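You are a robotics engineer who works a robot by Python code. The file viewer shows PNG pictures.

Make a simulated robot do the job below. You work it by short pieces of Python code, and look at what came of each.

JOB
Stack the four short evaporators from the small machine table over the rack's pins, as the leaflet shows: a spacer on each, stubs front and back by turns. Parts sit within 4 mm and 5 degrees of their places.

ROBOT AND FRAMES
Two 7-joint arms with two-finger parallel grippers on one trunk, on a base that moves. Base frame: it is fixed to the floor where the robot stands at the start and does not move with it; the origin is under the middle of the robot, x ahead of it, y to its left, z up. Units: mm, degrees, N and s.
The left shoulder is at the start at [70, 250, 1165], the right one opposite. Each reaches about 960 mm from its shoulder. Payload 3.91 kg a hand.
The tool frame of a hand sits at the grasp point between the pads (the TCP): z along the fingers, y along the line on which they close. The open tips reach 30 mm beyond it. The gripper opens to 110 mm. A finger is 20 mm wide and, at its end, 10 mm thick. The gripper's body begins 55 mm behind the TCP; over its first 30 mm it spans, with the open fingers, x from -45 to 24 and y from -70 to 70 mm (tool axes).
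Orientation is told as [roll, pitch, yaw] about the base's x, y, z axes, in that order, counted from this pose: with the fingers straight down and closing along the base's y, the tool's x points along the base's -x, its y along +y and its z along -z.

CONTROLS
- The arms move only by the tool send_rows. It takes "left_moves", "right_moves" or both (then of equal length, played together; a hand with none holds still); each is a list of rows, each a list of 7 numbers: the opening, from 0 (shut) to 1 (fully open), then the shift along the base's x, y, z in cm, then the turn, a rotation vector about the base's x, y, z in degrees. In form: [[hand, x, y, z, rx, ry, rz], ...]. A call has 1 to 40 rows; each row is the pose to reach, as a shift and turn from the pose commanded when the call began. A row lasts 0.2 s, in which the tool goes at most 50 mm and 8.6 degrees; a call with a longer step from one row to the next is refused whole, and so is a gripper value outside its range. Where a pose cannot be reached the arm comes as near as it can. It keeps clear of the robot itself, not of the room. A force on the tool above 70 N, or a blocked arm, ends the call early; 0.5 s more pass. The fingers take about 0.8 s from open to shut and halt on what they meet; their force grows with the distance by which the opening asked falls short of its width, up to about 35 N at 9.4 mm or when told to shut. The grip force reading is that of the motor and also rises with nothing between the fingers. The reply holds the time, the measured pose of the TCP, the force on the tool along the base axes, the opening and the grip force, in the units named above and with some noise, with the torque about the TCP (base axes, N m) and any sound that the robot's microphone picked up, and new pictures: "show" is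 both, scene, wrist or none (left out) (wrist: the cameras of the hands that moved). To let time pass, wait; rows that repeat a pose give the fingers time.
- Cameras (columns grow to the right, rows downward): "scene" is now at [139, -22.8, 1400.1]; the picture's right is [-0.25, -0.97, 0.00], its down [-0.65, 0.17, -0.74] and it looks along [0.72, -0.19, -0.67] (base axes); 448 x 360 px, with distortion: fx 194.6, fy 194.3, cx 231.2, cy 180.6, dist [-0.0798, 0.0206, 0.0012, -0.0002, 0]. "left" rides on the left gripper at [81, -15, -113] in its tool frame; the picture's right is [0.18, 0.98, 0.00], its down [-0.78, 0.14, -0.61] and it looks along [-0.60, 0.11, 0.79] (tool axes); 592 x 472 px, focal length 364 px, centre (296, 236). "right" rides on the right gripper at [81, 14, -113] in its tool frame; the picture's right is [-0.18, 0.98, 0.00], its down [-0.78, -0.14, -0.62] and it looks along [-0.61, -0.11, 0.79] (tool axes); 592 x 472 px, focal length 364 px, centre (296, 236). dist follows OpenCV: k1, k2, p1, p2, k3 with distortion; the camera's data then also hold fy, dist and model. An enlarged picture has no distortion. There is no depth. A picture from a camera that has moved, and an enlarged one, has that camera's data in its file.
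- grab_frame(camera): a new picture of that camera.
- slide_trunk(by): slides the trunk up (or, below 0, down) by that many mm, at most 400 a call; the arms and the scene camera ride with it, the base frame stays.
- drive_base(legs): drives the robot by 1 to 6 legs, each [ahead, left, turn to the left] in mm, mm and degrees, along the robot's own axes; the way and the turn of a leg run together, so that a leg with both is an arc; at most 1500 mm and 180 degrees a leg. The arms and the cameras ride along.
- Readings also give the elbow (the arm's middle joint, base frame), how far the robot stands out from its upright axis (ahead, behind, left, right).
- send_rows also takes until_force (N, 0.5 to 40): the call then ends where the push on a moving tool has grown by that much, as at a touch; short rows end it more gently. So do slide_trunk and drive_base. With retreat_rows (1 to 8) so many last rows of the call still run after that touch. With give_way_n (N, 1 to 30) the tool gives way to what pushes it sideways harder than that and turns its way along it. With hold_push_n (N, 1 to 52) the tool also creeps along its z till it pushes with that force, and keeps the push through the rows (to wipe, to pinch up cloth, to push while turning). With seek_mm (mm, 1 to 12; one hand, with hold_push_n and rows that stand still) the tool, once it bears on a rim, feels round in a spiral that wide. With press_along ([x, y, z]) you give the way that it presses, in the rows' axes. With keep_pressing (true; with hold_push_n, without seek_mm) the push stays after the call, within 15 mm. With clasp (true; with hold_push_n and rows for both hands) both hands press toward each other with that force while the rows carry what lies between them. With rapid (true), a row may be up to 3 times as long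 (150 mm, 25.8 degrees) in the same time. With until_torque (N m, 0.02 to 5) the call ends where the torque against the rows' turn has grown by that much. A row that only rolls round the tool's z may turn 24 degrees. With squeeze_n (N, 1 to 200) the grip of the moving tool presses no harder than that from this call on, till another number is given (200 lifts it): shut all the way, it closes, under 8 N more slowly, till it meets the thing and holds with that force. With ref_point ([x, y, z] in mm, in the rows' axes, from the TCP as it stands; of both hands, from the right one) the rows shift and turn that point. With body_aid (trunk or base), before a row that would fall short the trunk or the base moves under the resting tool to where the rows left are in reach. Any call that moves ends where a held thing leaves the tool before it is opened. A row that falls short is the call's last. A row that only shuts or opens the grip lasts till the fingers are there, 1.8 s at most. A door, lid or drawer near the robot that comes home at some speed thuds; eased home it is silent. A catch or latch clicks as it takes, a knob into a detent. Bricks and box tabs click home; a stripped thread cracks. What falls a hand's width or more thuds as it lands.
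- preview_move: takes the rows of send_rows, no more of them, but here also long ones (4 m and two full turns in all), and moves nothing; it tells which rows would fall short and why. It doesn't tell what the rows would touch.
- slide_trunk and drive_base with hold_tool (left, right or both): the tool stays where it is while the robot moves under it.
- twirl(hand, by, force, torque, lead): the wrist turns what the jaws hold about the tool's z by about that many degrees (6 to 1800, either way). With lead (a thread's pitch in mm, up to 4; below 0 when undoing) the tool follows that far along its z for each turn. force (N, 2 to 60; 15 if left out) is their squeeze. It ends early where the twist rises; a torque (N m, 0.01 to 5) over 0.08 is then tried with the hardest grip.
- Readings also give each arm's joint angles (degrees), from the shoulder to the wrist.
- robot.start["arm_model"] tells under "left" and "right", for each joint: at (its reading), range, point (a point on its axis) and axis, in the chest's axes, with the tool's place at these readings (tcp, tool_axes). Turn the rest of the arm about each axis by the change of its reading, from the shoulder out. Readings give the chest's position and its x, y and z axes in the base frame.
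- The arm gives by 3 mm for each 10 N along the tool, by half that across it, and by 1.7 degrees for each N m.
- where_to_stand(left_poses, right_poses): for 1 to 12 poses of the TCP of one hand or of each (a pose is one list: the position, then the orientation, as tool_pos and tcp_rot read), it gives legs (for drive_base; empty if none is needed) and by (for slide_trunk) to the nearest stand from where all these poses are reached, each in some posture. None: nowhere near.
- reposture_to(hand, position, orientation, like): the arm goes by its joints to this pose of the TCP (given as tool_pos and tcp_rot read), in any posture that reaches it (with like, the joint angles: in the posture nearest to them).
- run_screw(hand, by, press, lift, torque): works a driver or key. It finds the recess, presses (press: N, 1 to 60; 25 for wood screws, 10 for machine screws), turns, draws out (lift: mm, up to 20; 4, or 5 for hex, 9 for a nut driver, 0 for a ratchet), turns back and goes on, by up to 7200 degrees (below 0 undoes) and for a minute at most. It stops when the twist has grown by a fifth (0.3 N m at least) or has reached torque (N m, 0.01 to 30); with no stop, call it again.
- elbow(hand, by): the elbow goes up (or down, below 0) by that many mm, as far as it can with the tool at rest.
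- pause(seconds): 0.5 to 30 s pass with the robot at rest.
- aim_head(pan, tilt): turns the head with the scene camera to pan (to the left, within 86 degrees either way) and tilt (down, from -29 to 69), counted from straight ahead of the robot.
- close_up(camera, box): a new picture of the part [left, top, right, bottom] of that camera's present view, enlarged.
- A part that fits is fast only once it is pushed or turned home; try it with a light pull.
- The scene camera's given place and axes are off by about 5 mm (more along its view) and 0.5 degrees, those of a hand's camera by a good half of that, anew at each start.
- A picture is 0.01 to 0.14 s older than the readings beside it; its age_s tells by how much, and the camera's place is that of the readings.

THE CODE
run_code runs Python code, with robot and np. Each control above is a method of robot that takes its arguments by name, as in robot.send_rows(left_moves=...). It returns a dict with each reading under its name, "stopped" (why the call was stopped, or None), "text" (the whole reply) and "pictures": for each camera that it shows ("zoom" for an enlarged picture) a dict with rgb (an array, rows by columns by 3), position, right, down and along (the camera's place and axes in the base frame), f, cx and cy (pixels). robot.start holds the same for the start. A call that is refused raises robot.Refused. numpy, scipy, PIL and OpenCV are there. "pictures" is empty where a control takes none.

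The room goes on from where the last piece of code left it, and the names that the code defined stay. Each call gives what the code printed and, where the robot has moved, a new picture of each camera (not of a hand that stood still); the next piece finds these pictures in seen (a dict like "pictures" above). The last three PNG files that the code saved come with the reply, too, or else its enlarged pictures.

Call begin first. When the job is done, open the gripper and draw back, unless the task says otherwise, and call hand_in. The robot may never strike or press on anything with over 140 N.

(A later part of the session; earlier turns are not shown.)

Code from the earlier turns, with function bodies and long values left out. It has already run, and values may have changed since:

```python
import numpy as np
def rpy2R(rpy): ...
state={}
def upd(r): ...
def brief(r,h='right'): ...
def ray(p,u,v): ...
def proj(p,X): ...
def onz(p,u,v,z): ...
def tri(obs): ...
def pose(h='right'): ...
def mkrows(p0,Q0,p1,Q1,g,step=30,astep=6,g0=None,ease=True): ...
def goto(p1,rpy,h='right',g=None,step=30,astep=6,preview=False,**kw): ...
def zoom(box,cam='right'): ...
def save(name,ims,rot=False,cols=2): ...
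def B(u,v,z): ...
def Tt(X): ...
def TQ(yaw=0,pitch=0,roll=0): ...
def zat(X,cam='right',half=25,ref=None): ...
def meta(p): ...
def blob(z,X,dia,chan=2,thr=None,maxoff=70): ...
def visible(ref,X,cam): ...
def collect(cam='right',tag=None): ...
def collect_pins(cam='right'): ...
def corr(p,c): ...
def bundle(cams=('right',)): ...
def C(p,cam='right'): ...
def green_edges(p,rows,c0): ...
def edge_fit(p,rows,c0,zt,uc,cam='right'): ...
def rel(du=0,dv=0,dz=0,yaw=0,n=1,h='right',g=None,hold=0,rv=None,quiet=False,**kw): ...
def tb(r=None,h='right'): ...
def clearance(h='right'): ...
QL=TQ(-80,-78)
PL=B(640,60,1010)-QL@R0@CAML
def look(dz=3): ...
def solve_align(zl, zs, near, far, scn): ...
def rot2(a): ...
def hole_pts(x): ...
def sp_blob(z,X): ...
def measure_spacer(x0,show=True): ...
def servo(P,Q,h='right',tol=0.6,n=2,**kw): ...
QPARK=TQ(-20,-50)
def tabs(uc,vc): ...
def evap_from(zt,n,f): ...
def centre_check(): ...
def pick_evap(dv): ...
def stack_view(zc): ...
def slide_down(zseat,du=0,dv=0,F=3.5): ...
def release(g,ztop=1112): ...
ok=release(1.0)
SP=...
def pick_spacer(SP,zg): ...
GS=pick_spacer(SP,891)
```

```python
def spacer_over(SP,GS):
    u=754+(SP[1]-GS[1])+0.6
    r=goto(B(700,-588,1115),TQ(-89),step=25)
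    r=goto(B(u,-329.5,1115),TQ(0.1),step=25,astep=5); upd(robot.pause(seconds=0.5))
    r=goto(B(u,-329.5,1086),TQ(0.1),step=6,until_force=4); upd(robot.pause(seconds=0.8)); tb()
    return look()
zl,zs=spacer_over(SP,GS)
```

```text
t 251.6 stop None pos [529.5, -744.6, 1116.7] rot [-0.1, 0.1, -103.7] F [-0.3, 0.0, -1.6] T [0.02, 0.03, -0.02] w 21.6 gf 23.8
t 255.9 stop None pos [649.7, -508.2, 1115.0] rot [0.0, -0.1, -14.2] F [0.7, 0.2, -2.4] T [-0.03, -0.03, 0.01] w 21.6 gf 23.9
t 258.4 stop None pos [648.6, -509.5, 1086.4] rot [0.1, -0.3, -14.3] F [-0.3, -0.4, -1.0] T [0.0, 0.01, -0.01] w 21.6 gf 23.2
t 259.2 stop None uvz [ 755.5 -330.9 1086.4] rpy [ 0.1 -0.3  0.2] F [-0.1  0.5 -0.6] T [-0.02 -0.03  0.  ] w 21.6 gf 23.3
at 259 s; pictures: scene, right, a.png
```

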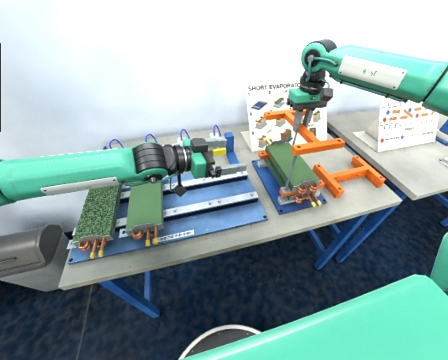

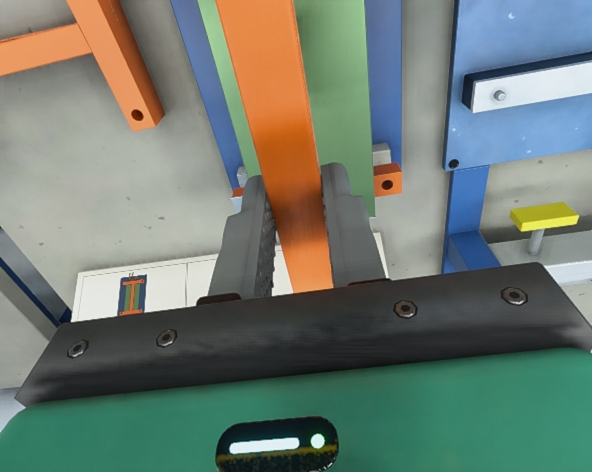

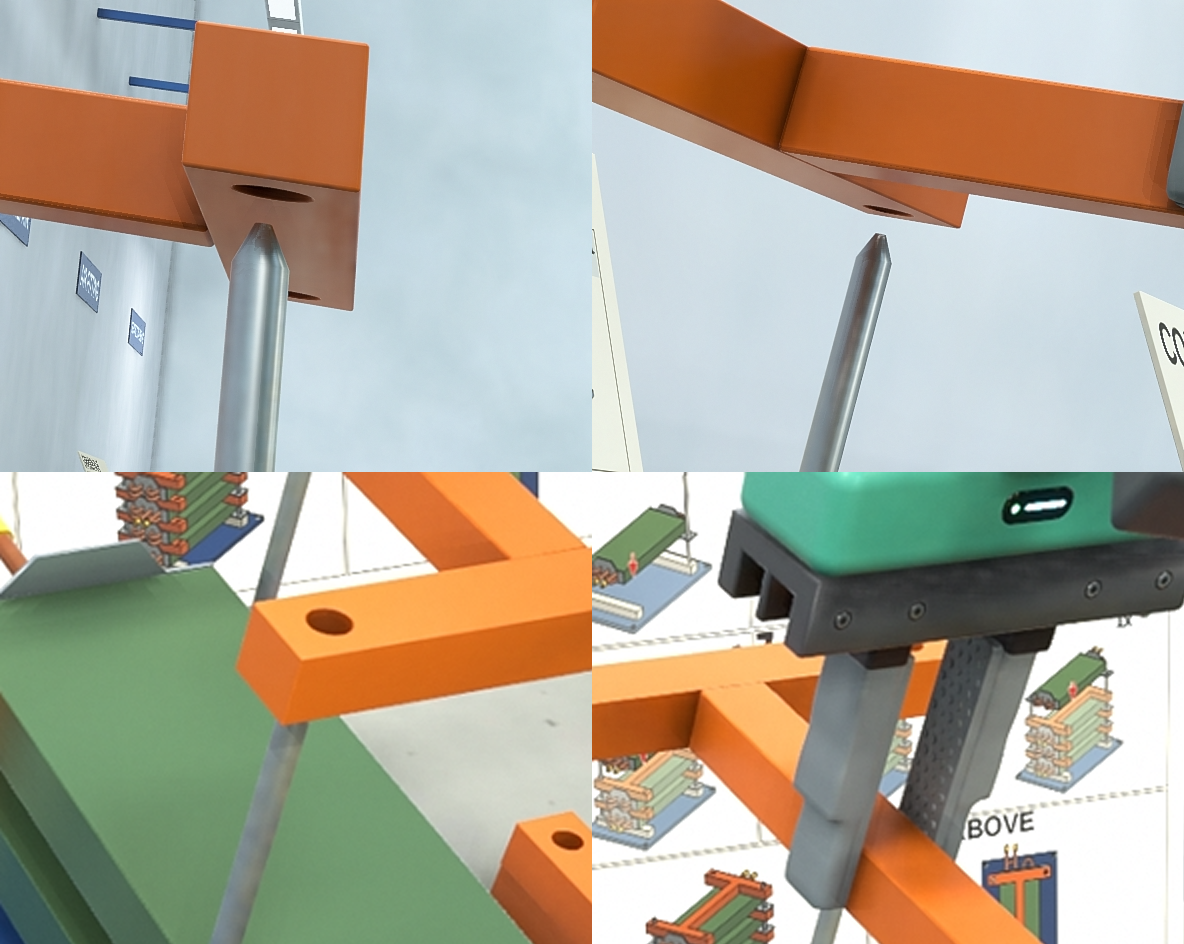

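```python
c=solve_align(zl,zs,[(262,224),(273,193)],[(881,234),(888,210)],[(290,730),(329,621)])
r=rel(c[0],c[1],-1,yaw=c[2],n=2,hold=3,until_force=4)
r=rel(0,0,-35,n=14,until_force=4); upd(robot.pause(seconds=0.6)); tb()
zl,zs=look(-8)
```

```text
lateral offsets [-1.15 -0.13 -1.43] -> correction du,dv,yaw [ 0.7   0.33 -0.34]
t 260.4 stop None uvz [ 756.9 -329.4 1085.1] rpy [ 0.1 -0.1 -0.3] F [-0.2 -0.1 -0.8] T [0.01 0.   0.02] w 21.6 gf 23.4
t 263.5 stop None uvz [ 756.2 -329.6 1050.2] rpy [ 0.1 -0.1 -0.3] F [ 0.1  0.  -2.1] T [ 0.02 -0.03 -0.03] w 21.6 gf 23.7
t 264.1 stop None uvz [ 756.2 -329.6 1050.3] rpy [ 0.1 -0.1 -0.3] F [-0.8  0.4 -1.6] T [ 0.03 -0.01 -0.02] w 21.6 gf 23.8
at 264 s; pictures: scene, right, a.png
```

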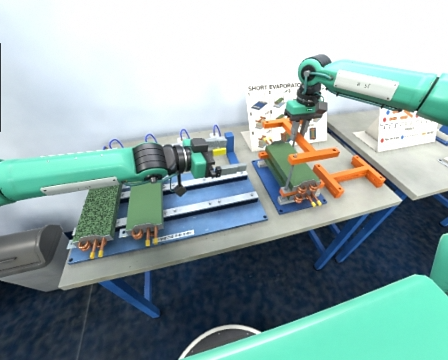

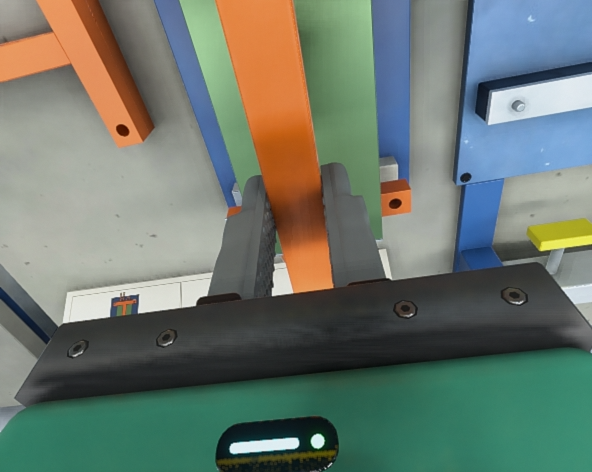

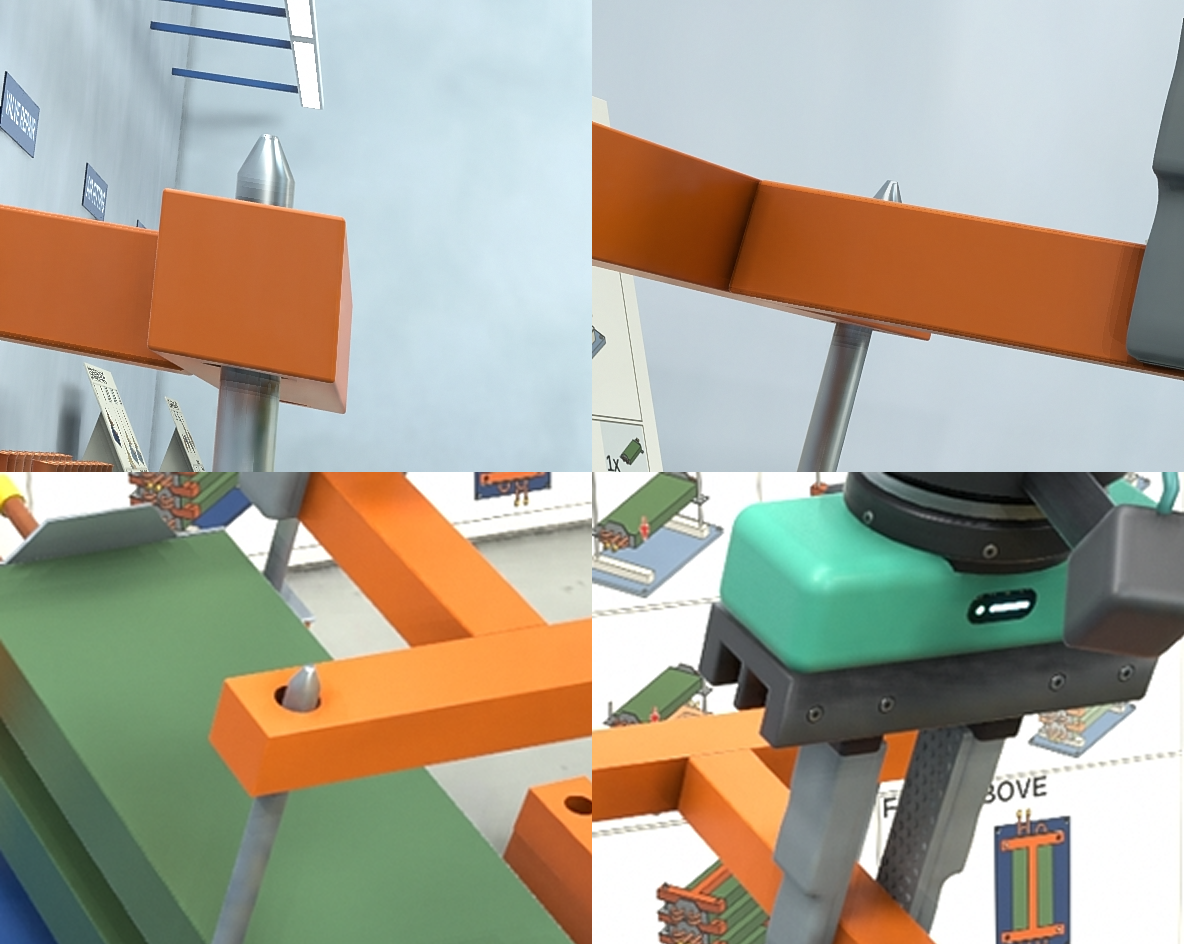

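```python
slide_down(954.5,du=-0.6,F=2.5); stack_view(935)
```

```text
t 268.1 stop None uvz [ 756.  -330.8  967.7] rpy [ 0.1 -0.1 -0.3] F [-1.5  0.3 -1.8] T [-0.01 -0.01  0.  ] w 21.6 gf 23.2
elbow [ 432. -510. 1220.] wrist [ 756. -331. 1158.] axis to pins [166, 165]
t 271.1 stop stopped in row 12 (right hand): the force on the tool changed by as much as was asked; the commanded pose now lies on the row's line, as far along as the tool got uvz [ 755.6 -328.6  954.4] rpy [ 0.1  0.  -0.3] F [ 0.7 -0.8 -0.5] T [-0.02  0.07  0.  ] w 21.6 gf 23.4
t 271.9 stop None uvz [ 755.6 -328.6  954.6] rpy [ 0.1  0.  -0.3] F [-0.2 -0.1 -1. ] T [-0.02 -0.01 -0.02] w 21.6 gf 23.1
elbow [ 435. -507. 1212.] wrist [ 756. -329. 1145.] axis to pins [156, 157]
at 272 s; pictures: scene, right, a.png
```

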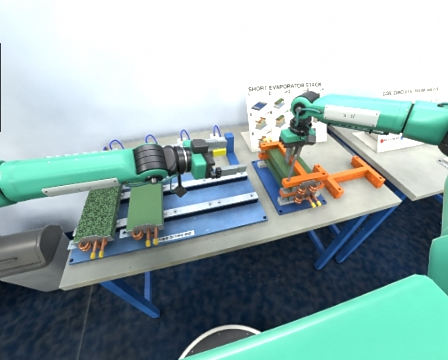

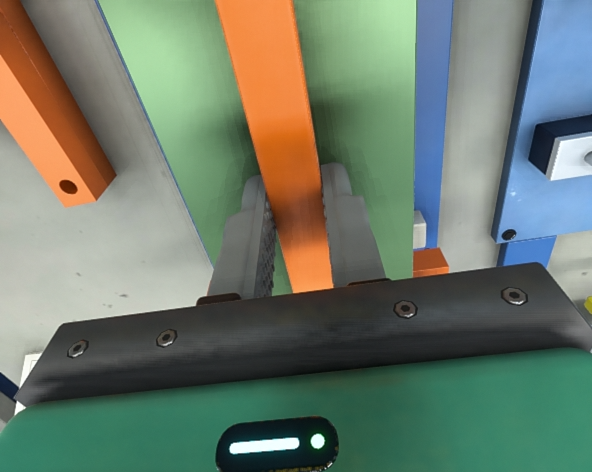

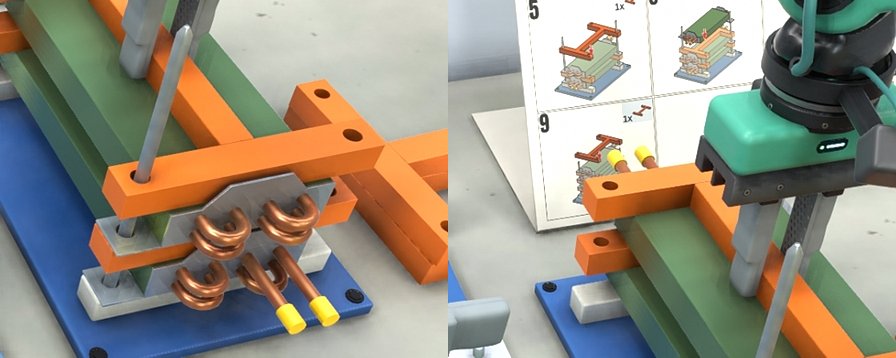

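```python
ok=release(0.45)
if ok:
    r=goto(B(560,500,1160),QPARK,h='left'); print(r['left_joint angles'],Tt(r['left_elbow']))
    print(goto(B(640,195,1114),TQ(10),g=1.0,preview=True))
    r=goto(B(640,195,1114),TQ(10),g=1.0)
    r=goto(B(640,195,1060),TQ(10)); upd(robot.pause(seconds=0.6)); clearance(); print(state['right_joint angles'])
    zt=tabs(746,206)
```

```text
t 273.3 stop None uvz [ 756.5 -329.8  954.9] rpy [ 0.2  0.  -0.3] F [-1.  -0.3  0.8] T [-0.03 -0.01 -0.04] w 49.5 gf 0.0
t 275.4 stop None uvz [ 755.7 -329.7  992.7] rpy [ 0.2  0.  -0.3] F [-0.3 -0.6  0. ] T [ 0.01 -0.02 -0.03] w 49.5 gf 0.0
t 277.1 stop None uvz [ 753.6 -330.6 1111.9] rpy [ 0.2  0.  -0.3] F [ 0.  -0.9  0.4] T [-0.01  0.01 -0.03] w 49.5 gf 0.0
t 282.5 stop None pos [669.2, 343.3, 1162.4] rot [-0.3, -49.8, -34.5] F [-0.5, -0.3, 0.1] T [-0.01, -0.02, 0.0] w 110.4 gf 0.0
[103.3, 105.1, -76.8, 132.0, -82.5, 62.0, -170.1] [ 115.26  703.78 1146.5 ]
every row is in reach
t 287.6 stop None pos [670.3, 26.3, 1113.6] rot [-0.1, 0.2, -4.5] F [-0.2, 0.3, 0.5] T [-0.01, -0.02, 0.03] w 109.8 gf 0.1
t 288.5 stop None pos [667.5, 30.8, 1059.0] rot [-0.2, 0.3, -4.5] F [0.6, -0.4, -0.1] T [-0.01, 0.0, 0.0] w 109.8 gf 0.1
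elbow [ 571. -167. 1301.] wrist [ 639.  198. 1249.] axis to pins [281, 447]
[111.0, -0.3, -100.7, 86.3, -68.0, 81.3, -107.2]
at 289 s; pictures: scene, right, left, a.png
```

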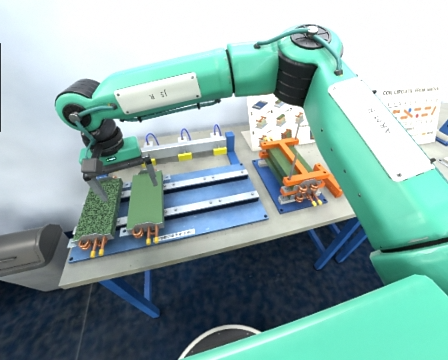

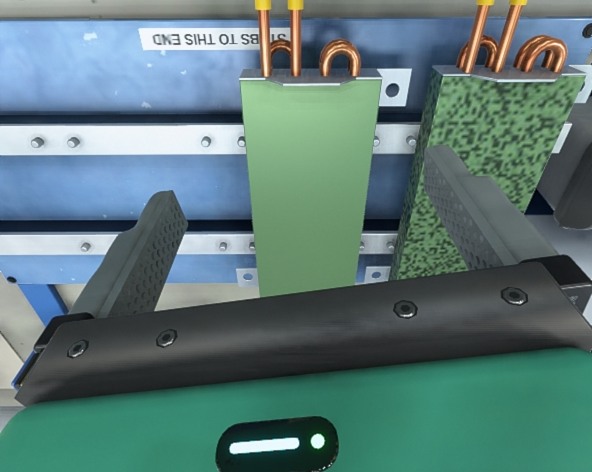

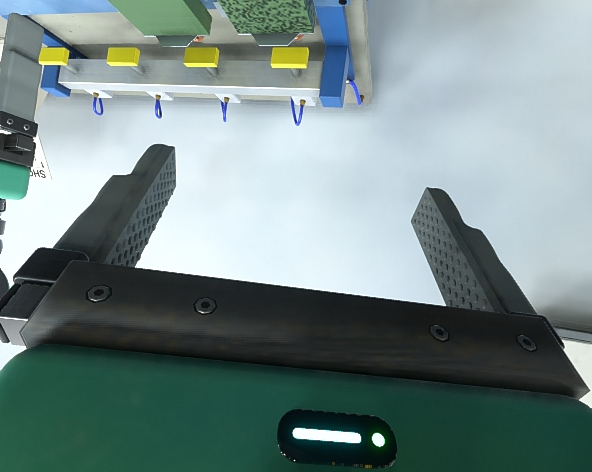

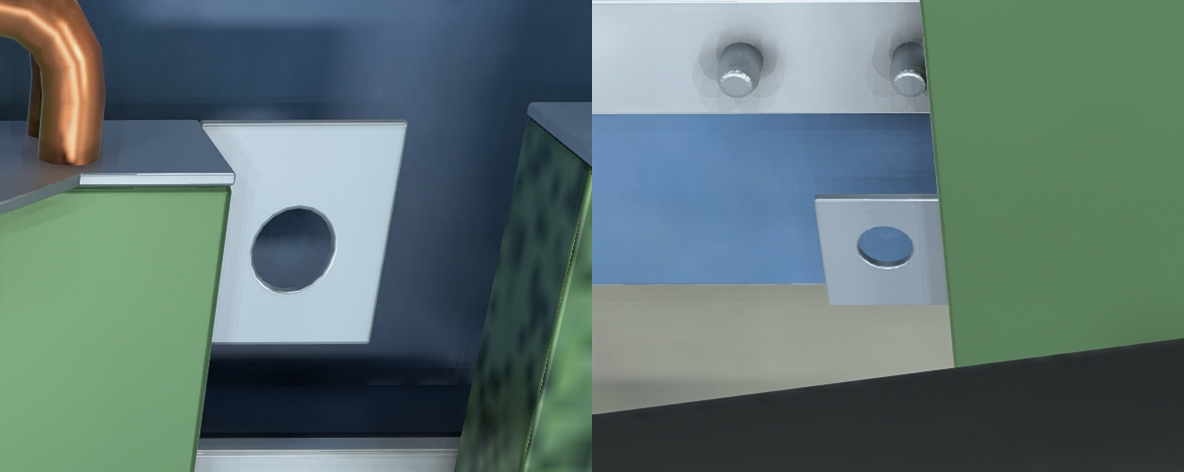

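```python
EC,EY=evap_from(zt,(294,250),(885.5,247))
print(goto(B(EC[0],EC[1],888),TQ(EY),preview=True))
r=goto(B(EC[0],EC[1],990),TQ(EY))
r=goto(B(EC[0],EC[1],932),TQ(EY),step=12,until_force=5); upd(robot.pause(seconds=0.6)); tb(); clearance()
dv,dy=centre_check()
```

```text
centre [748.62 205.57 860.  ] yaw 0.03198733983082921 sep 254.60003635050555
every row is in reach
t 290.9 stop None pos [774.9, 9.9, 986.7] rot [-0.2, -0.4, -14.2] F [0.7, -0.8, -0.3] T [0.02, 0.01, 0.02] w 109.8 gf 0.0
t 293.5 stop None pos [776.4, 10.7, 934.3] rot [-0.1, 0.1, -14.6] F [0.3, 0.3, 1.1] T [0.01, 0.0, 0.01] w 109.8 gf 0.0
t 294.1 stop None uvz [749.  204.8 934.6] rpy [-0.1  0.  -0.1] F [ 0.4  0.2 -0.3] T [0.02 0.01 0.  ] w 109.8 gf 0.2
elbow [ 588. -123. 1207.] wrist [ 749.  205. 1125.] axis to pins [218, 417]
edges [153.01  -0.19 258.37  -0.11] width 105.35847014575717 dv 0.931658289466327 dyaw -0.051996540312058026
at 294 s; pictures: scene, right
```

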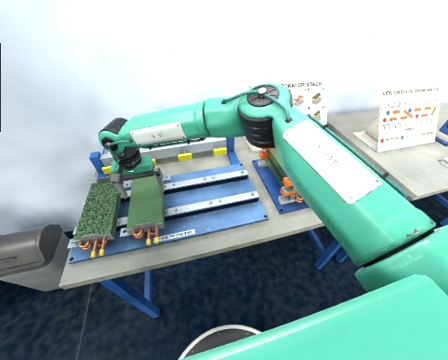

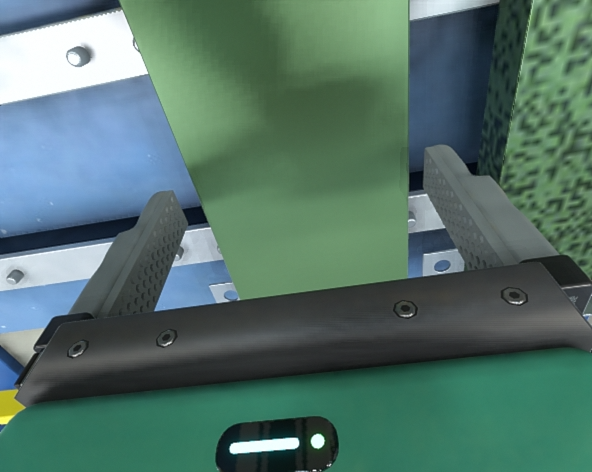

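```python
G=pick_evap(0.7)
```

```text
t 297.3 stop None uvz [752.  207.7 888.3] rpy [-0.1  0.  -0.1] F [ 0.4  0.3 -0.6] T [ 0.01  0.   -0.01] w 109.8 gf 0.1
t 297.8 stop None uvz [752.  207.6 888.2] rpy [-0.1  0.  -0.1] F [-0.4  0.6  0.6] T [-0.03 -0.02 -0.02] w 109.8 gf 0.0
elbow [ 591. -116. 1184.] wrist [ 752.  208. 1078.] axis to pins [206, 412]
t 299.1 stop None uvz [751.7 207.8 888.2] rpy [ 0.1  0.1 -0. ] F [-1.2 -1.9 -0.3] T [ 0.16 -0.19  0.  ] w 106.1 gf 23.0
t 299.7 stop None uvz [751.8 207.9 888.2] rpy [ 0.1  0.1 -0. ] F [ 0.6 -0.5  1.5] T [-0.25  0.07 -0.03] w 106.1 gf 22.5
t 301.5 stop None uvz [750.6 206.6 910.7] rpy [ 0.1  0.2 -0. ] F [-0.3  0.4 -2.6] T [ 0.01 -0.02  0.01] w 106.1 gf 22.8
t 302.3 stop None uvz [750.6 206.6 910.5] rpy [ 0.1  0.2 -0. ] F [ 0.5  0.5 -3. ] T [ 0.01 -0.02 -0.03] w 106.1 gf 22.8
at 302 s; pictures: scene, right
```

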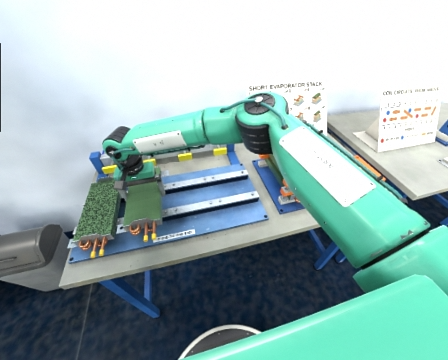

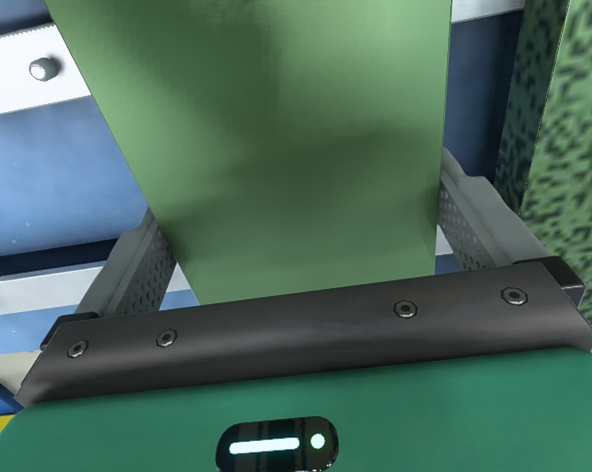

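```python
r=goto(B(735,200,1112),TQ(0),step=20)
r=goto(B(756.5,-329.5,1112),TQ(0.2),step=22); tb(); clearance()
print(goto(PL,QL,h='left',preview=True))
r=goto(PL,QL,h='left'); print(r['left_joint angles'])
r=goto(B(756.5,-329.5,1082),TQ(0.2),step=6,until_force=4); upd(robot.pause(seconds=0.8)); tb()
zl,zs=look()
```

```text
t 305.2 stop None pos [762.9, 9.5, 1111.8] rot [0.1, 0.3, -14.7] F [-0.8, -1.2, -2.7] T [0.01, -0.04, 0.01] w 106.1 gf 23.0
t 311.8 stop None pos [648.9, -508.1, 1112.0] rot [0.0, -0.2, -14.1] F [0.1, -0.5, -2.6] T [0.01, 0.0, 0.03] w 106.1 gf 23.0
t 311.8 stop None uvz [ 755.4 -329.4 1112. ] rpy [ 0.  -0.2  0.4] F [ 0.2 -0.5 -2.6] T [0.01 0.   0.03] w 106.1 gf 23.0
elbow [ 424. -503. 1268.] wrist [ 755. -329. 1302.] axis to pins [272, 284]
every row is in reach
t 317.4 stop None pos [639.7, -226.9, 1064.4] rot [0.9, -77.9, -95.3] F [0.0, 0.2, -0.1] T [0.04, 0.0, 0.01] w 110.4 gf 0.2
[92.0, 27.9, -100.4, 108.8, -117.7, 2.8, -153.8]
t 320.0 stop None pos [648.7, -507.3, 1081.7] rot [0.1, -0.2, -14.1] F [0.6, -0.4, -2.9] T [-0.04, -0.04, 0.01] w 106.1 gf 22.6
t 320.8 stop None uvz [ 755.1 -328.7 1081.7] rpy [ 0.1 -0.2  0.4] F [-0.1 -0.1 -3.8] T [-0.01 -0.04 -0.01] w 106.1 gf 22.9
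at 321 s; pictures: scene, right, left, a.png
```

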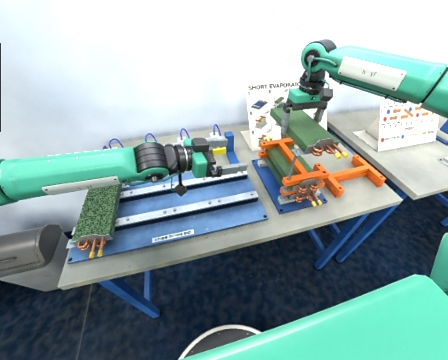

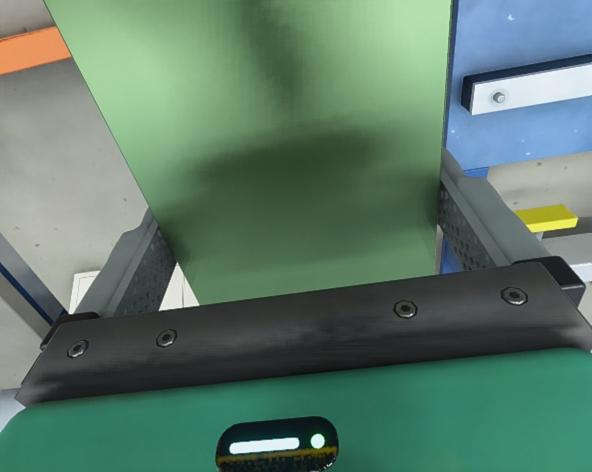

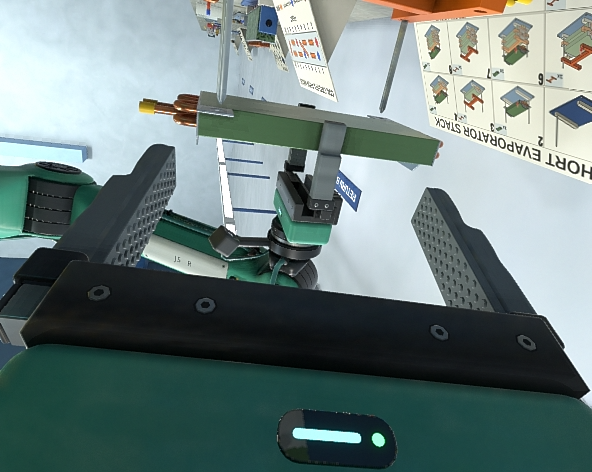

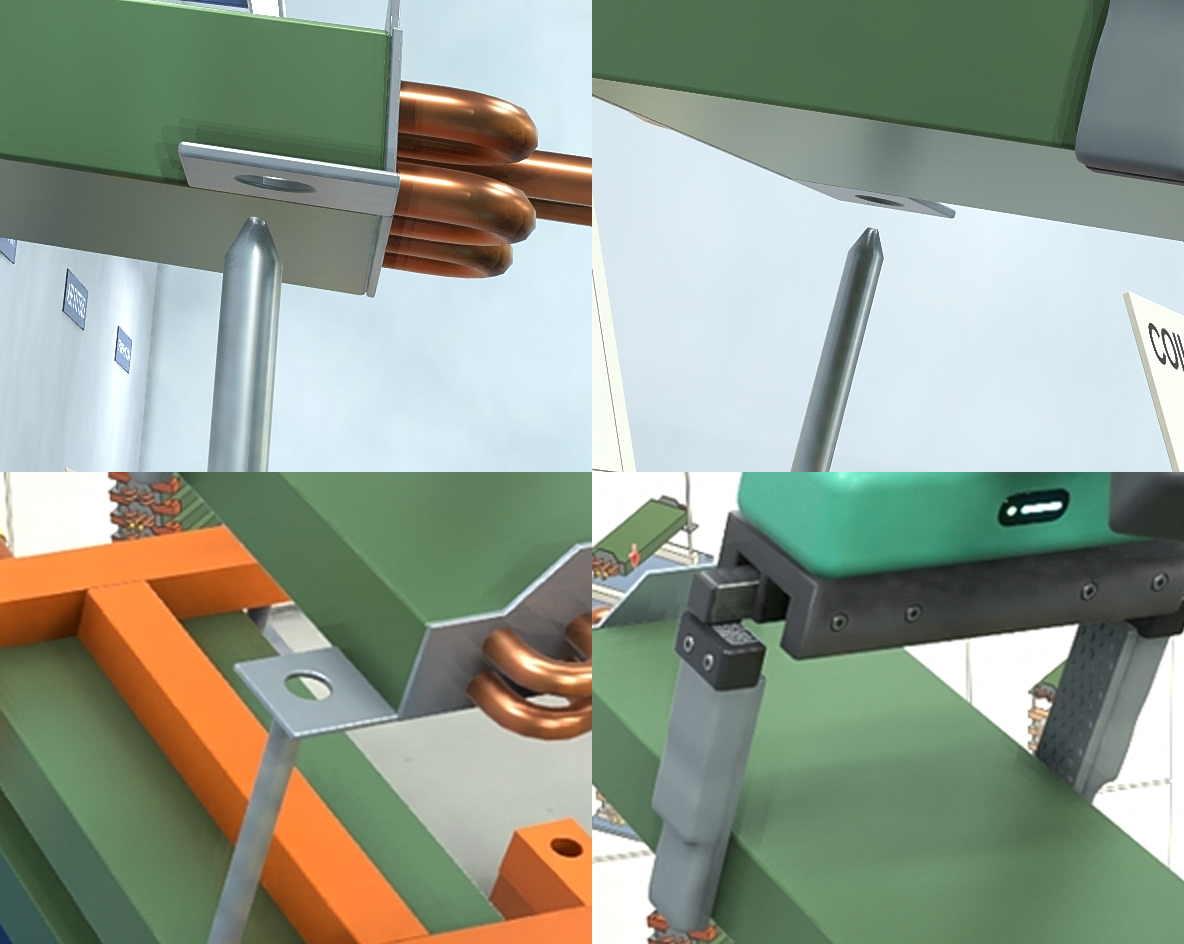

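```python
c=solve_align(zl,zs,[(257,218),(276,183)],[(872,229),(880,200)],[(285,738),(308,685)])
r=rel(c[0],c[1],-1.5,yaw=c[2],n=2,hold=3,until_force=4); upd(robot.pause(seconds=0.6)); tb()
zl,zs=look()
```

```text
lateral offsets [-2.21 -0.07 -1.61] -> correction du,dv,yaw [ 1.53 -0.64 -0.53]
t 321.9 stop None uvz [ 756.3 -328.7 1081.4] rpy [ 0.2 -0.2 -0.1] F [-0.6 -0.4 -2.7] T [-0.03 -0.02 -0.02] w 106.1 gf 22.9
t 322.5 stop None uvz [ 756.3 -328.6 1081.4] rpy [ 0.2 -0.2 -0.1] F [ 0.2  0.5 -3.2] T [-0.02  0.   -0.01] w 106.1 gf 23.1
at 323 s; pictures: scene, a.png
```

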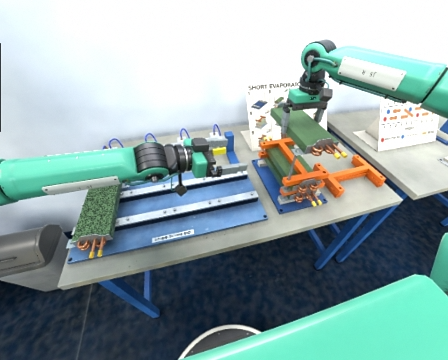

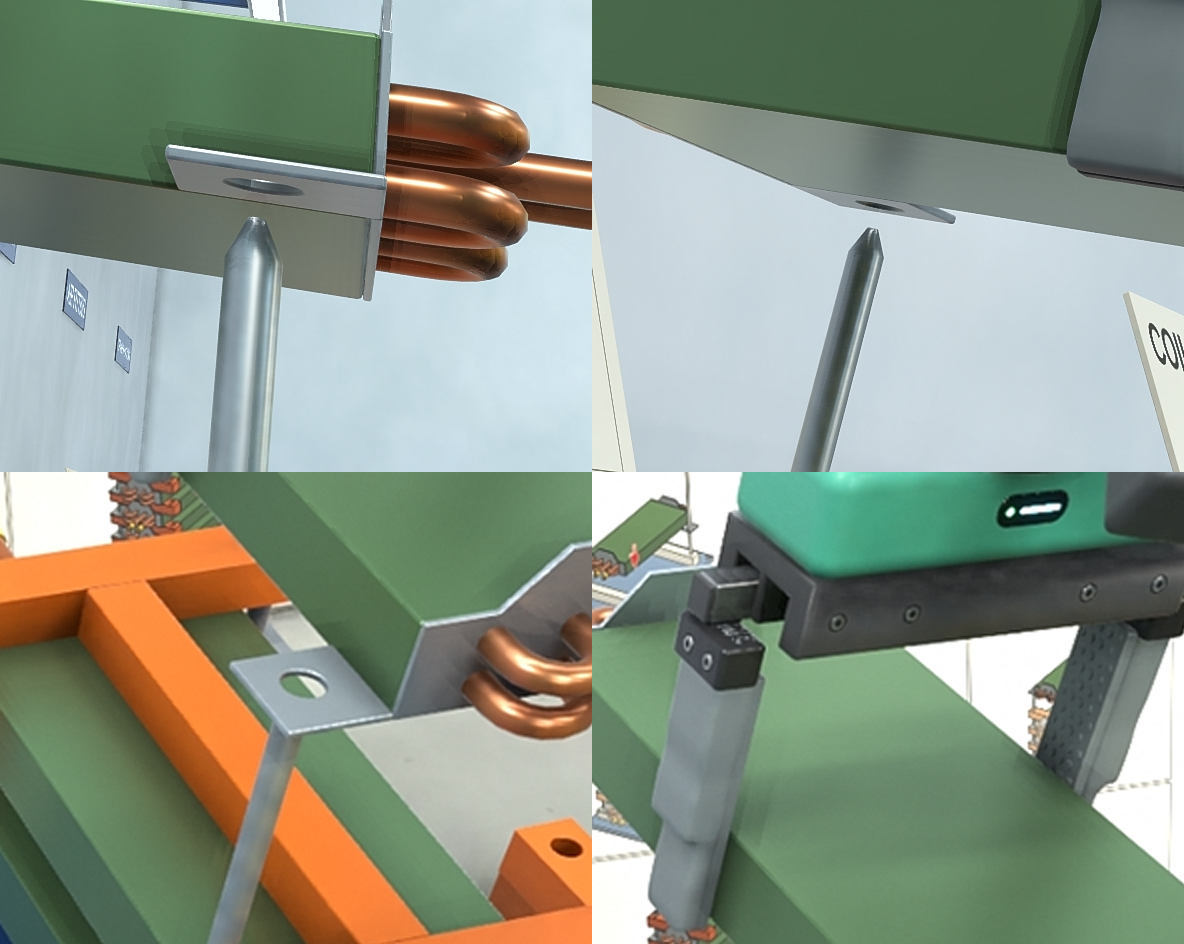

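```python
r=rel(0.3,0,-26,n=10,until_force=4); upd(robot.pause(seconds=0.6)); tb()
zl,zs=look(-8)
```

```text
t 324.9 stop None uvz [ 758.2 -330.7 1055.8] rpy [ 0.2 -0.2 -0.1] F [-0.9 -0.2 -3.3] T [-0.03 -0.01 -0.02] w 106.1 gf 22.7
t 325.5 stop None uvz [ 758.2 -330.7 1055.9] rpy [ 0.2 -0.2 -0.1] F [ 0.3  0.1 -3.5] T [ 0.01 -0.03 -0.02] w 106.1 gf 22.3
at 326 s; pictures: scene, right, a.png
```

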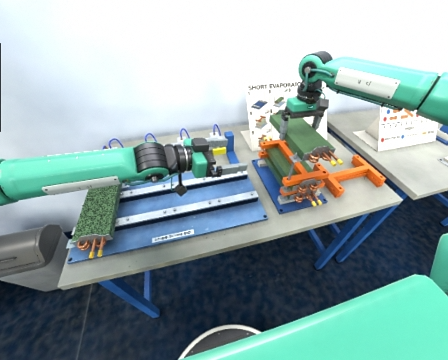

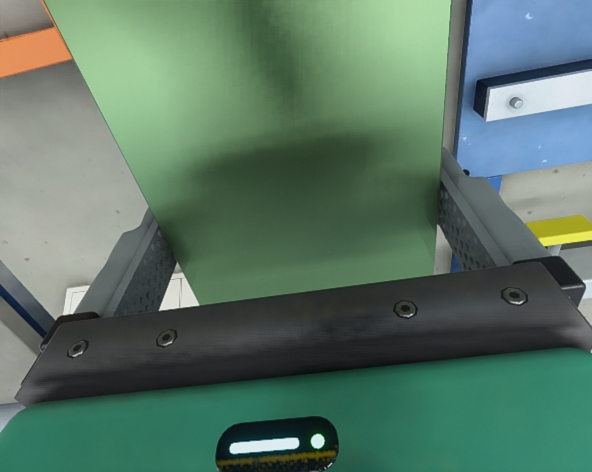

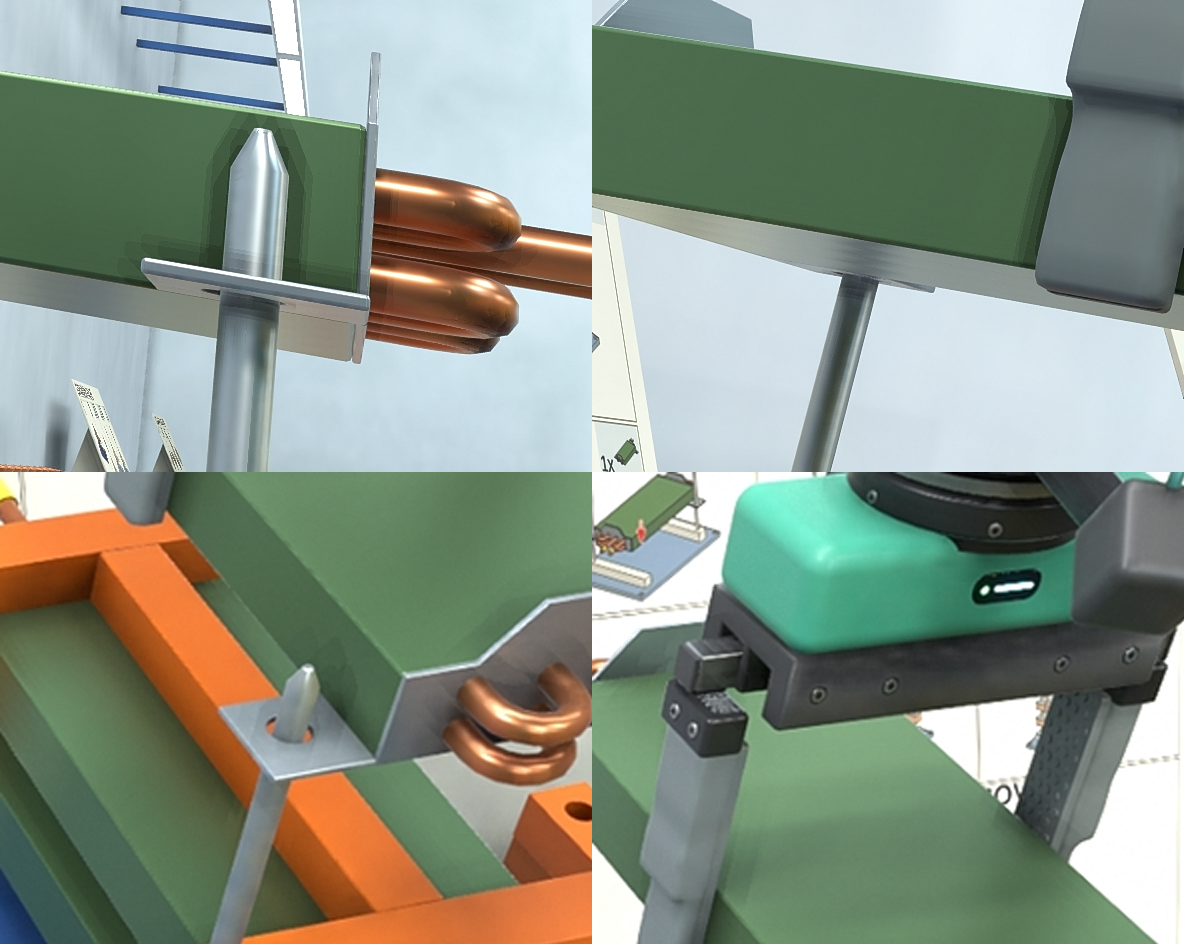

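```python
slide_down(970.5,du=-0.7); stack_view(960)
```

```text
t 328.9 stop None uvz [ 757.1 -328.8  982.5] rpy [ 0.2 -0.2 -0.1] F [-0.1 -0.2 -3.9] T [ 0.01  0.   -0.03] w 106.1 gf 22.7
elbow [ 432. -511. 1221.] wrist [ 756. -329. 1172.] axis to pins [175, 175]
t 332.1 stop stopped in row 13 (right hand): the force on the tool changed by as much as was asked; the commanded pose now lies on the row's line, as far along as the tool got uvz [ 757.  -329.5  970.6] rpy [ 0.1  0.  -0.1] F [-0.3 -0.1 -0.8] T [-0.05  0.13  0.02] w 106.1 gf 22.3
t 332.9 stop None uvz [ 757.  -329.6  970.6] rpy [ 0.1  0.  -0.1] F [-0.4  0.4 -1.9] T [-0.09  0.13  0.  ] w 106.1 gf 22.4
elbow [ 432. -510. 1218.] wrist [ 757. -330. 1161.] axis to pins [168, 167]
at 333 s; pictures: scene, right, a.png
```

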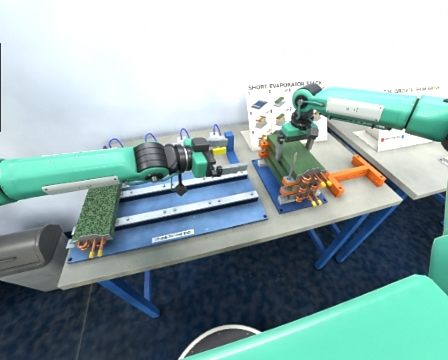

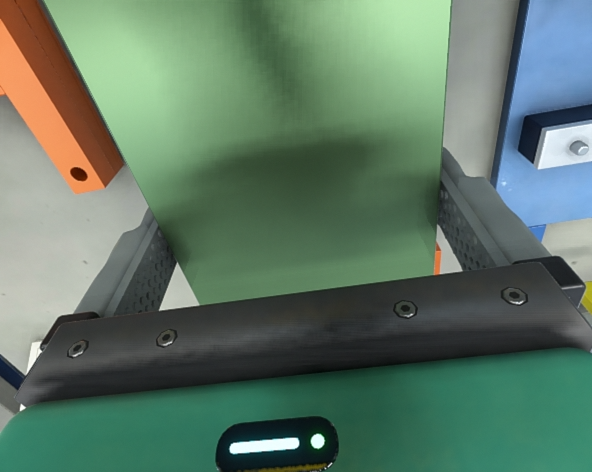

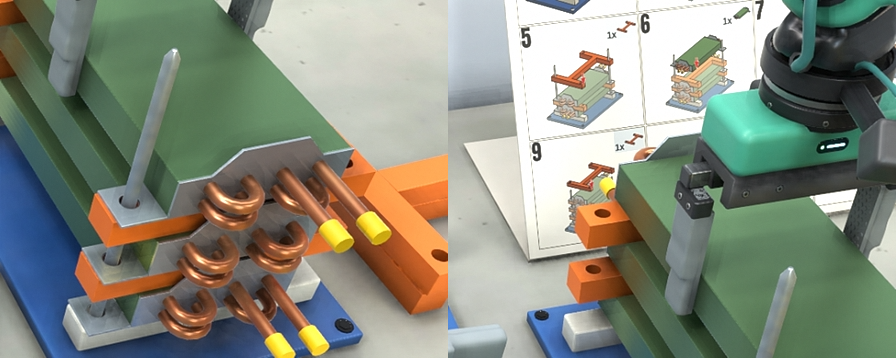

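```python
r=rel(0,0,-0.5,n=1,hold=2)
ok=release(1.0)
if ok:
    r=goto(B(698,-500,1105),TQ(-90))
    SP=measure_spacer(np.array([697,-590,858,-90.]))
```

```text
t 333.5 stop None uvz [ 757.  -329.6  970.6] rpy [ 0.1  0.  -0.1] F [-0.5  0.3 -2.4] T [-0.09 -0.02 -0.04] w 106.1 gf 22.8
t 334.9 stop None uvz [ 756.7 -329.6  970.1] rpy [ 0.2  0.  -0.7] F [ 0.2 -1.   0.4] T [-0.04 -0.    0.02] w 110.1 gf 0.2
t 337.0 stop None uvz [ 756.8 -328.5 1007.2] rpy [ 0.1  0.  -0.7] F [-0.3  1.2  0.2] T [ 0.01 -0.02  0.01] w 110.1 gf 0.0
t 338.8 stop None uvz [ 757.5 -327.4 1112.8] rpy [ 0.2  0.  -0.7] F [ 0.3 -1.   0.2] T [0.03 0.02 0.  ] w 110.1 gf 0.1
t 342.5 stop None pos [547.9, -660.6, 1105.2] rot [-0.5, -0.2, -104.3] F [0.2, 0.0, -0.2] T [0.03, 0.04, -0.03] w 110.1 gf 0.0
holes 4 spacer u,v,z,yaw [ 698.38 -590.62  854.94  -88.19] res [ 0.3 -0.1 -0.3 -0.3  0.3  0.1 -0.3  0.3]
at 343 s; pictures: scene, right, a.png
```

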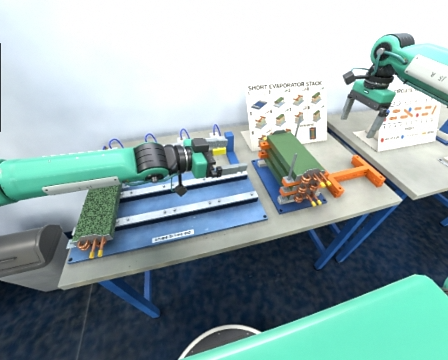

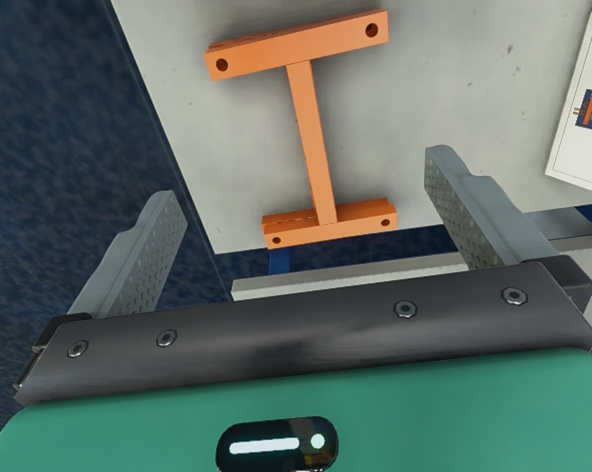

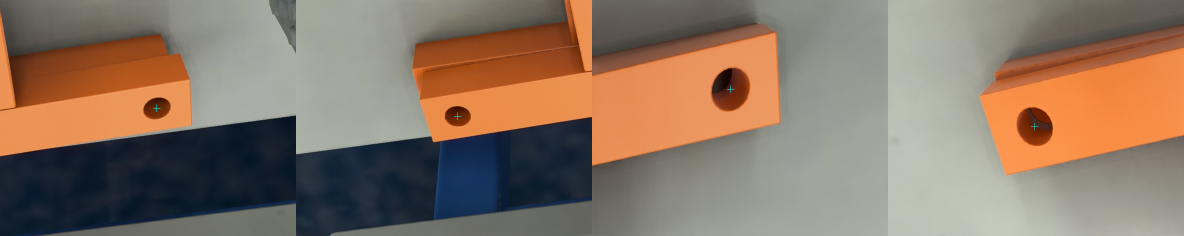

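```python
GS=pick_spacer(SP,870.5)
```

```text
t 345.1 stop None pos [530.0, -746.4, 1104.2] rot [0.2, 0.5, -102.7] F [-0.2, 1.2, -0.8] T [-0.04, 0.03, 0.0] w 50.0 gf 0.1
t 347.4 stop None pos [526.1, -747.0, 907.0] rot [0.0, -0.1, -102.6] F [-0.2, 0.0, 0.0] T [-0.03, -0.05, -0.02] w 50.0 gf 0.0
t 350.2 stop None pos [530.0, -747.0, 870.8] rot [0.1, -0.1, -102.6] F [0.4, 0.2, -0.5] T [-0.01, -0.01, 0.02] w 50.0 gf 0.0
t 350.8 stop None uvz [ 700.  -590.4  870.9] rpy [  0.1  -0.1 -88.1] F [ 0.4 -0.3  0.3] T [ 0.04 -0.04 -0.03] w 50.0 gf 0.0
elbow [ 344. -561. 1175.] wrist [ 700. -590. 1061.] axis to pins [327, 249]
t 352.8 stop None uvz [ 699.6 -590.4  870.7] rpy [  0.   -0.2 -88.2] F [ 0.2 -1.   0.3] T [ 0.02 -0.06  0.01] w 21.7 gf 22.6
t 353.4 stop None uvz [ 699.6 -590.4  870.7] rpy [  0.   -0.2 -88.2] F [-0.1 -0.5 -0.1] T [ 0.1  -0.12 -0.03] w 21.7 gf 23.1
t 355.1 stop None uvz [ 699.  -589.2  889.6] rpy [ -0.1  -0.2 -88.2] F [-0.3  0.9 -2.8] T [ 0.02 -0.    0.  ] w 21.7 gf 22.3
t 355.9 stop None uvz [ 698.9 -589.3  889.5] rpy [ -0.1  -0.2 -88.2] F [-0.9  0.3 -2.8] T [0.03 0.02 0.02] w 21.7 gf 22.5
at 356 s; pictures: scene, right, a.png
```

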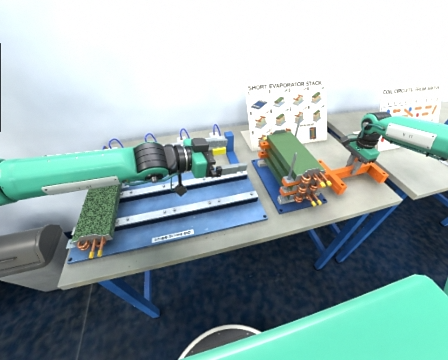

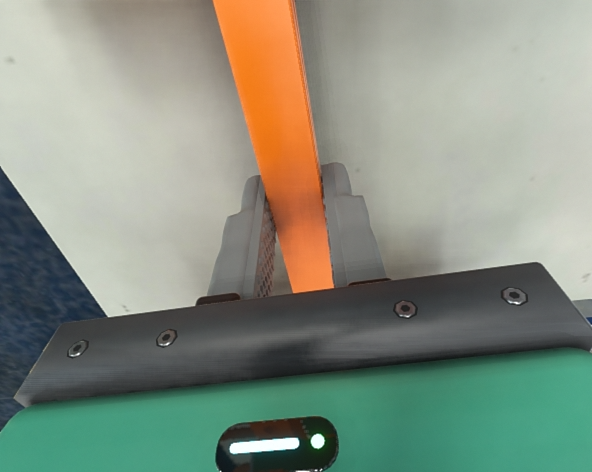

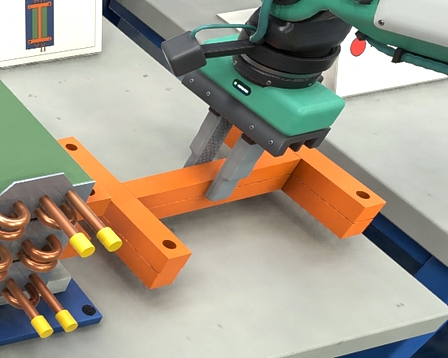

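```python
r=rel(0.5,-1,-21,n=16,until_force=3); upd(robot.pause(seconds=0.6)); tb()
z1=zoom([320,150,390,206],'scene')
r=rel(g=0.4,n=1,hold=3)
r=rel(0,0,25,n=6,until_force=5)
z2=zoom([320,150,390,206],'scene'); save('a.png',[z1,z2])
```

```text
t 359.9 stop stopped in row 16 (right hand): the force on the tool changed by as much as was asked; the commanded pose now lies on the row's line, as far along as the tool got uvz [ 699.7 -590.3  869.5] rpy [  0.   -0.2 -88.2] F [-1.   0.2 -0.6] T [-0.05  0.05  0.  ] w 21.7 gf 22.4
t 360.5 stop None uvz [ 699.7 -590.3  869.5] rpy [  0.   -0.2 -88.2] F [-0.2  0.6 -1.2] T [ 0.03 -0.02  0.  ] w 21.7 gf 22.1
t 361.6 stop None uvz [ 699.2 -590.3  869.5] rpy [ -0.1  -0.1 -88.2] F [-1.  -0.2 -0.3] T [0.01 0.03 0.  ] w 43.6 gf 0.1
t 363.3 stop None uvz [ 700.4 -589.3  893.9] rpy [ -0.1  -0.1 -88.2] F [-1.4  0.4  0.5] T [-0.02 -0.04 -0.02] w 43.6 gf 0.1
at 363 s; pictures: scene, right, a.png
```

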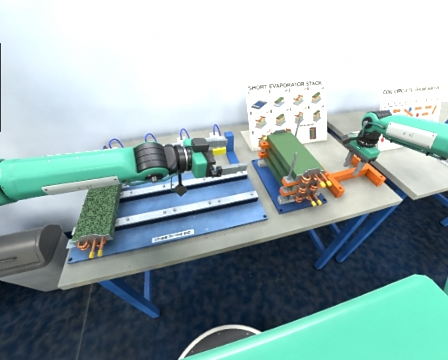

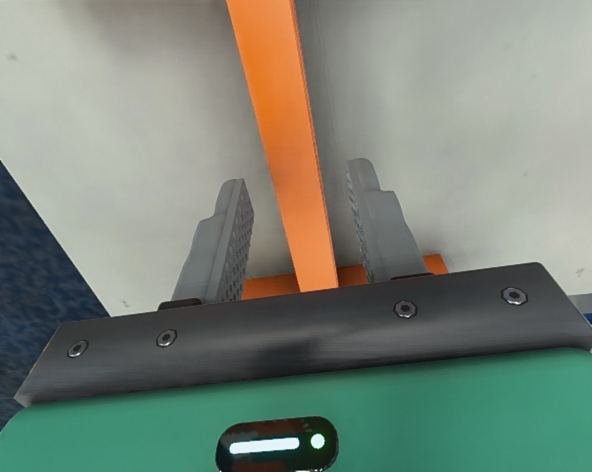

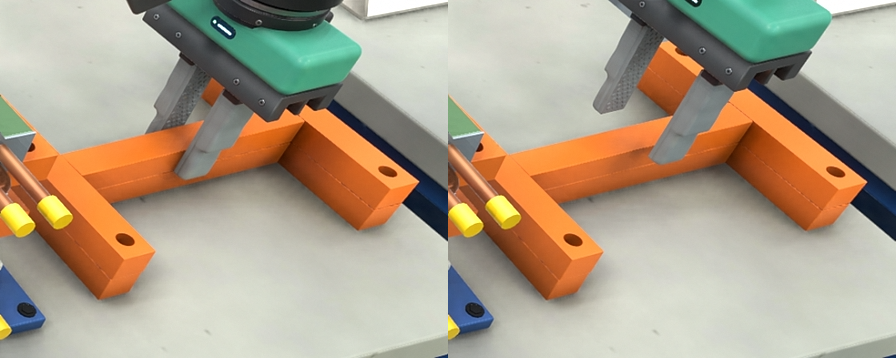

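```python
r=goto(B(699.5,-590.4,875),TQ(-88.2),step=4,until_force=4); upd(robot.pause(seconds=0.6)); tb()
r=rel(g=0,n=1,hold=4,squeeze_n=25); upd(robot.pause(seconds=0.6)); tb()
GS=Tt(pose()[0])
r=rel(0,0,12,n=5,until_force=10); upd(robot.pause(seconds=0.8)); tb()
z1=zoom([320,150,390,206],'scene'); save('a.png',[z1])
```

```text
t 364.9 stop None pos [528.4, -747.4, 875.6] rot [-0.1, -0.1, -102.7] F [0.2, -0.3, -0.4] T [0.01, -0.01, -0.01] w 43.6 gf 0.0
t 365.5 stop None uvz [ 698.7 -591.3  876. ] rpy [ -0.1  -0.1 -88.2] F [0.2 0.5 0.4] T [0.   0.   0.01] w 43.6 gf 0.0
t 367.5 stop None uvz [ 699.2 -591.2  876.2] rpy [  0.2  -0.2 -88.1] F [0.5 0.1 2. ] T [ 0.02 -0.04  0.04] w 21.6 gf 20.2
t 368.1 stop None uvz [ 699.2 -591.2  876.2] rpy [  0.2  -0.2 -88.1] F [-1.7 -0.3  1.2] T [-0.05  0.04  0.01] w 21.6 gf 20.3
t 369.5 stop None uvz [ 698.2 -591.7  887.3] rpy [  0.1  -0.1 -88.1] F [-0.5  0.3 -2.1] T [-0.01 -0.    0.  ] w 21.6 gf 21.0
t 370.3 stop None uvz [ 698.3 -591.7  887.2] rpy [  0.1  -0.1 -88.1] F [ 0.2  0.5 -1.8] T [-0.02 -0.01 -0.01] w 21.6 gf 20.6
at 370 s; pictures: scene, right, a.png
```

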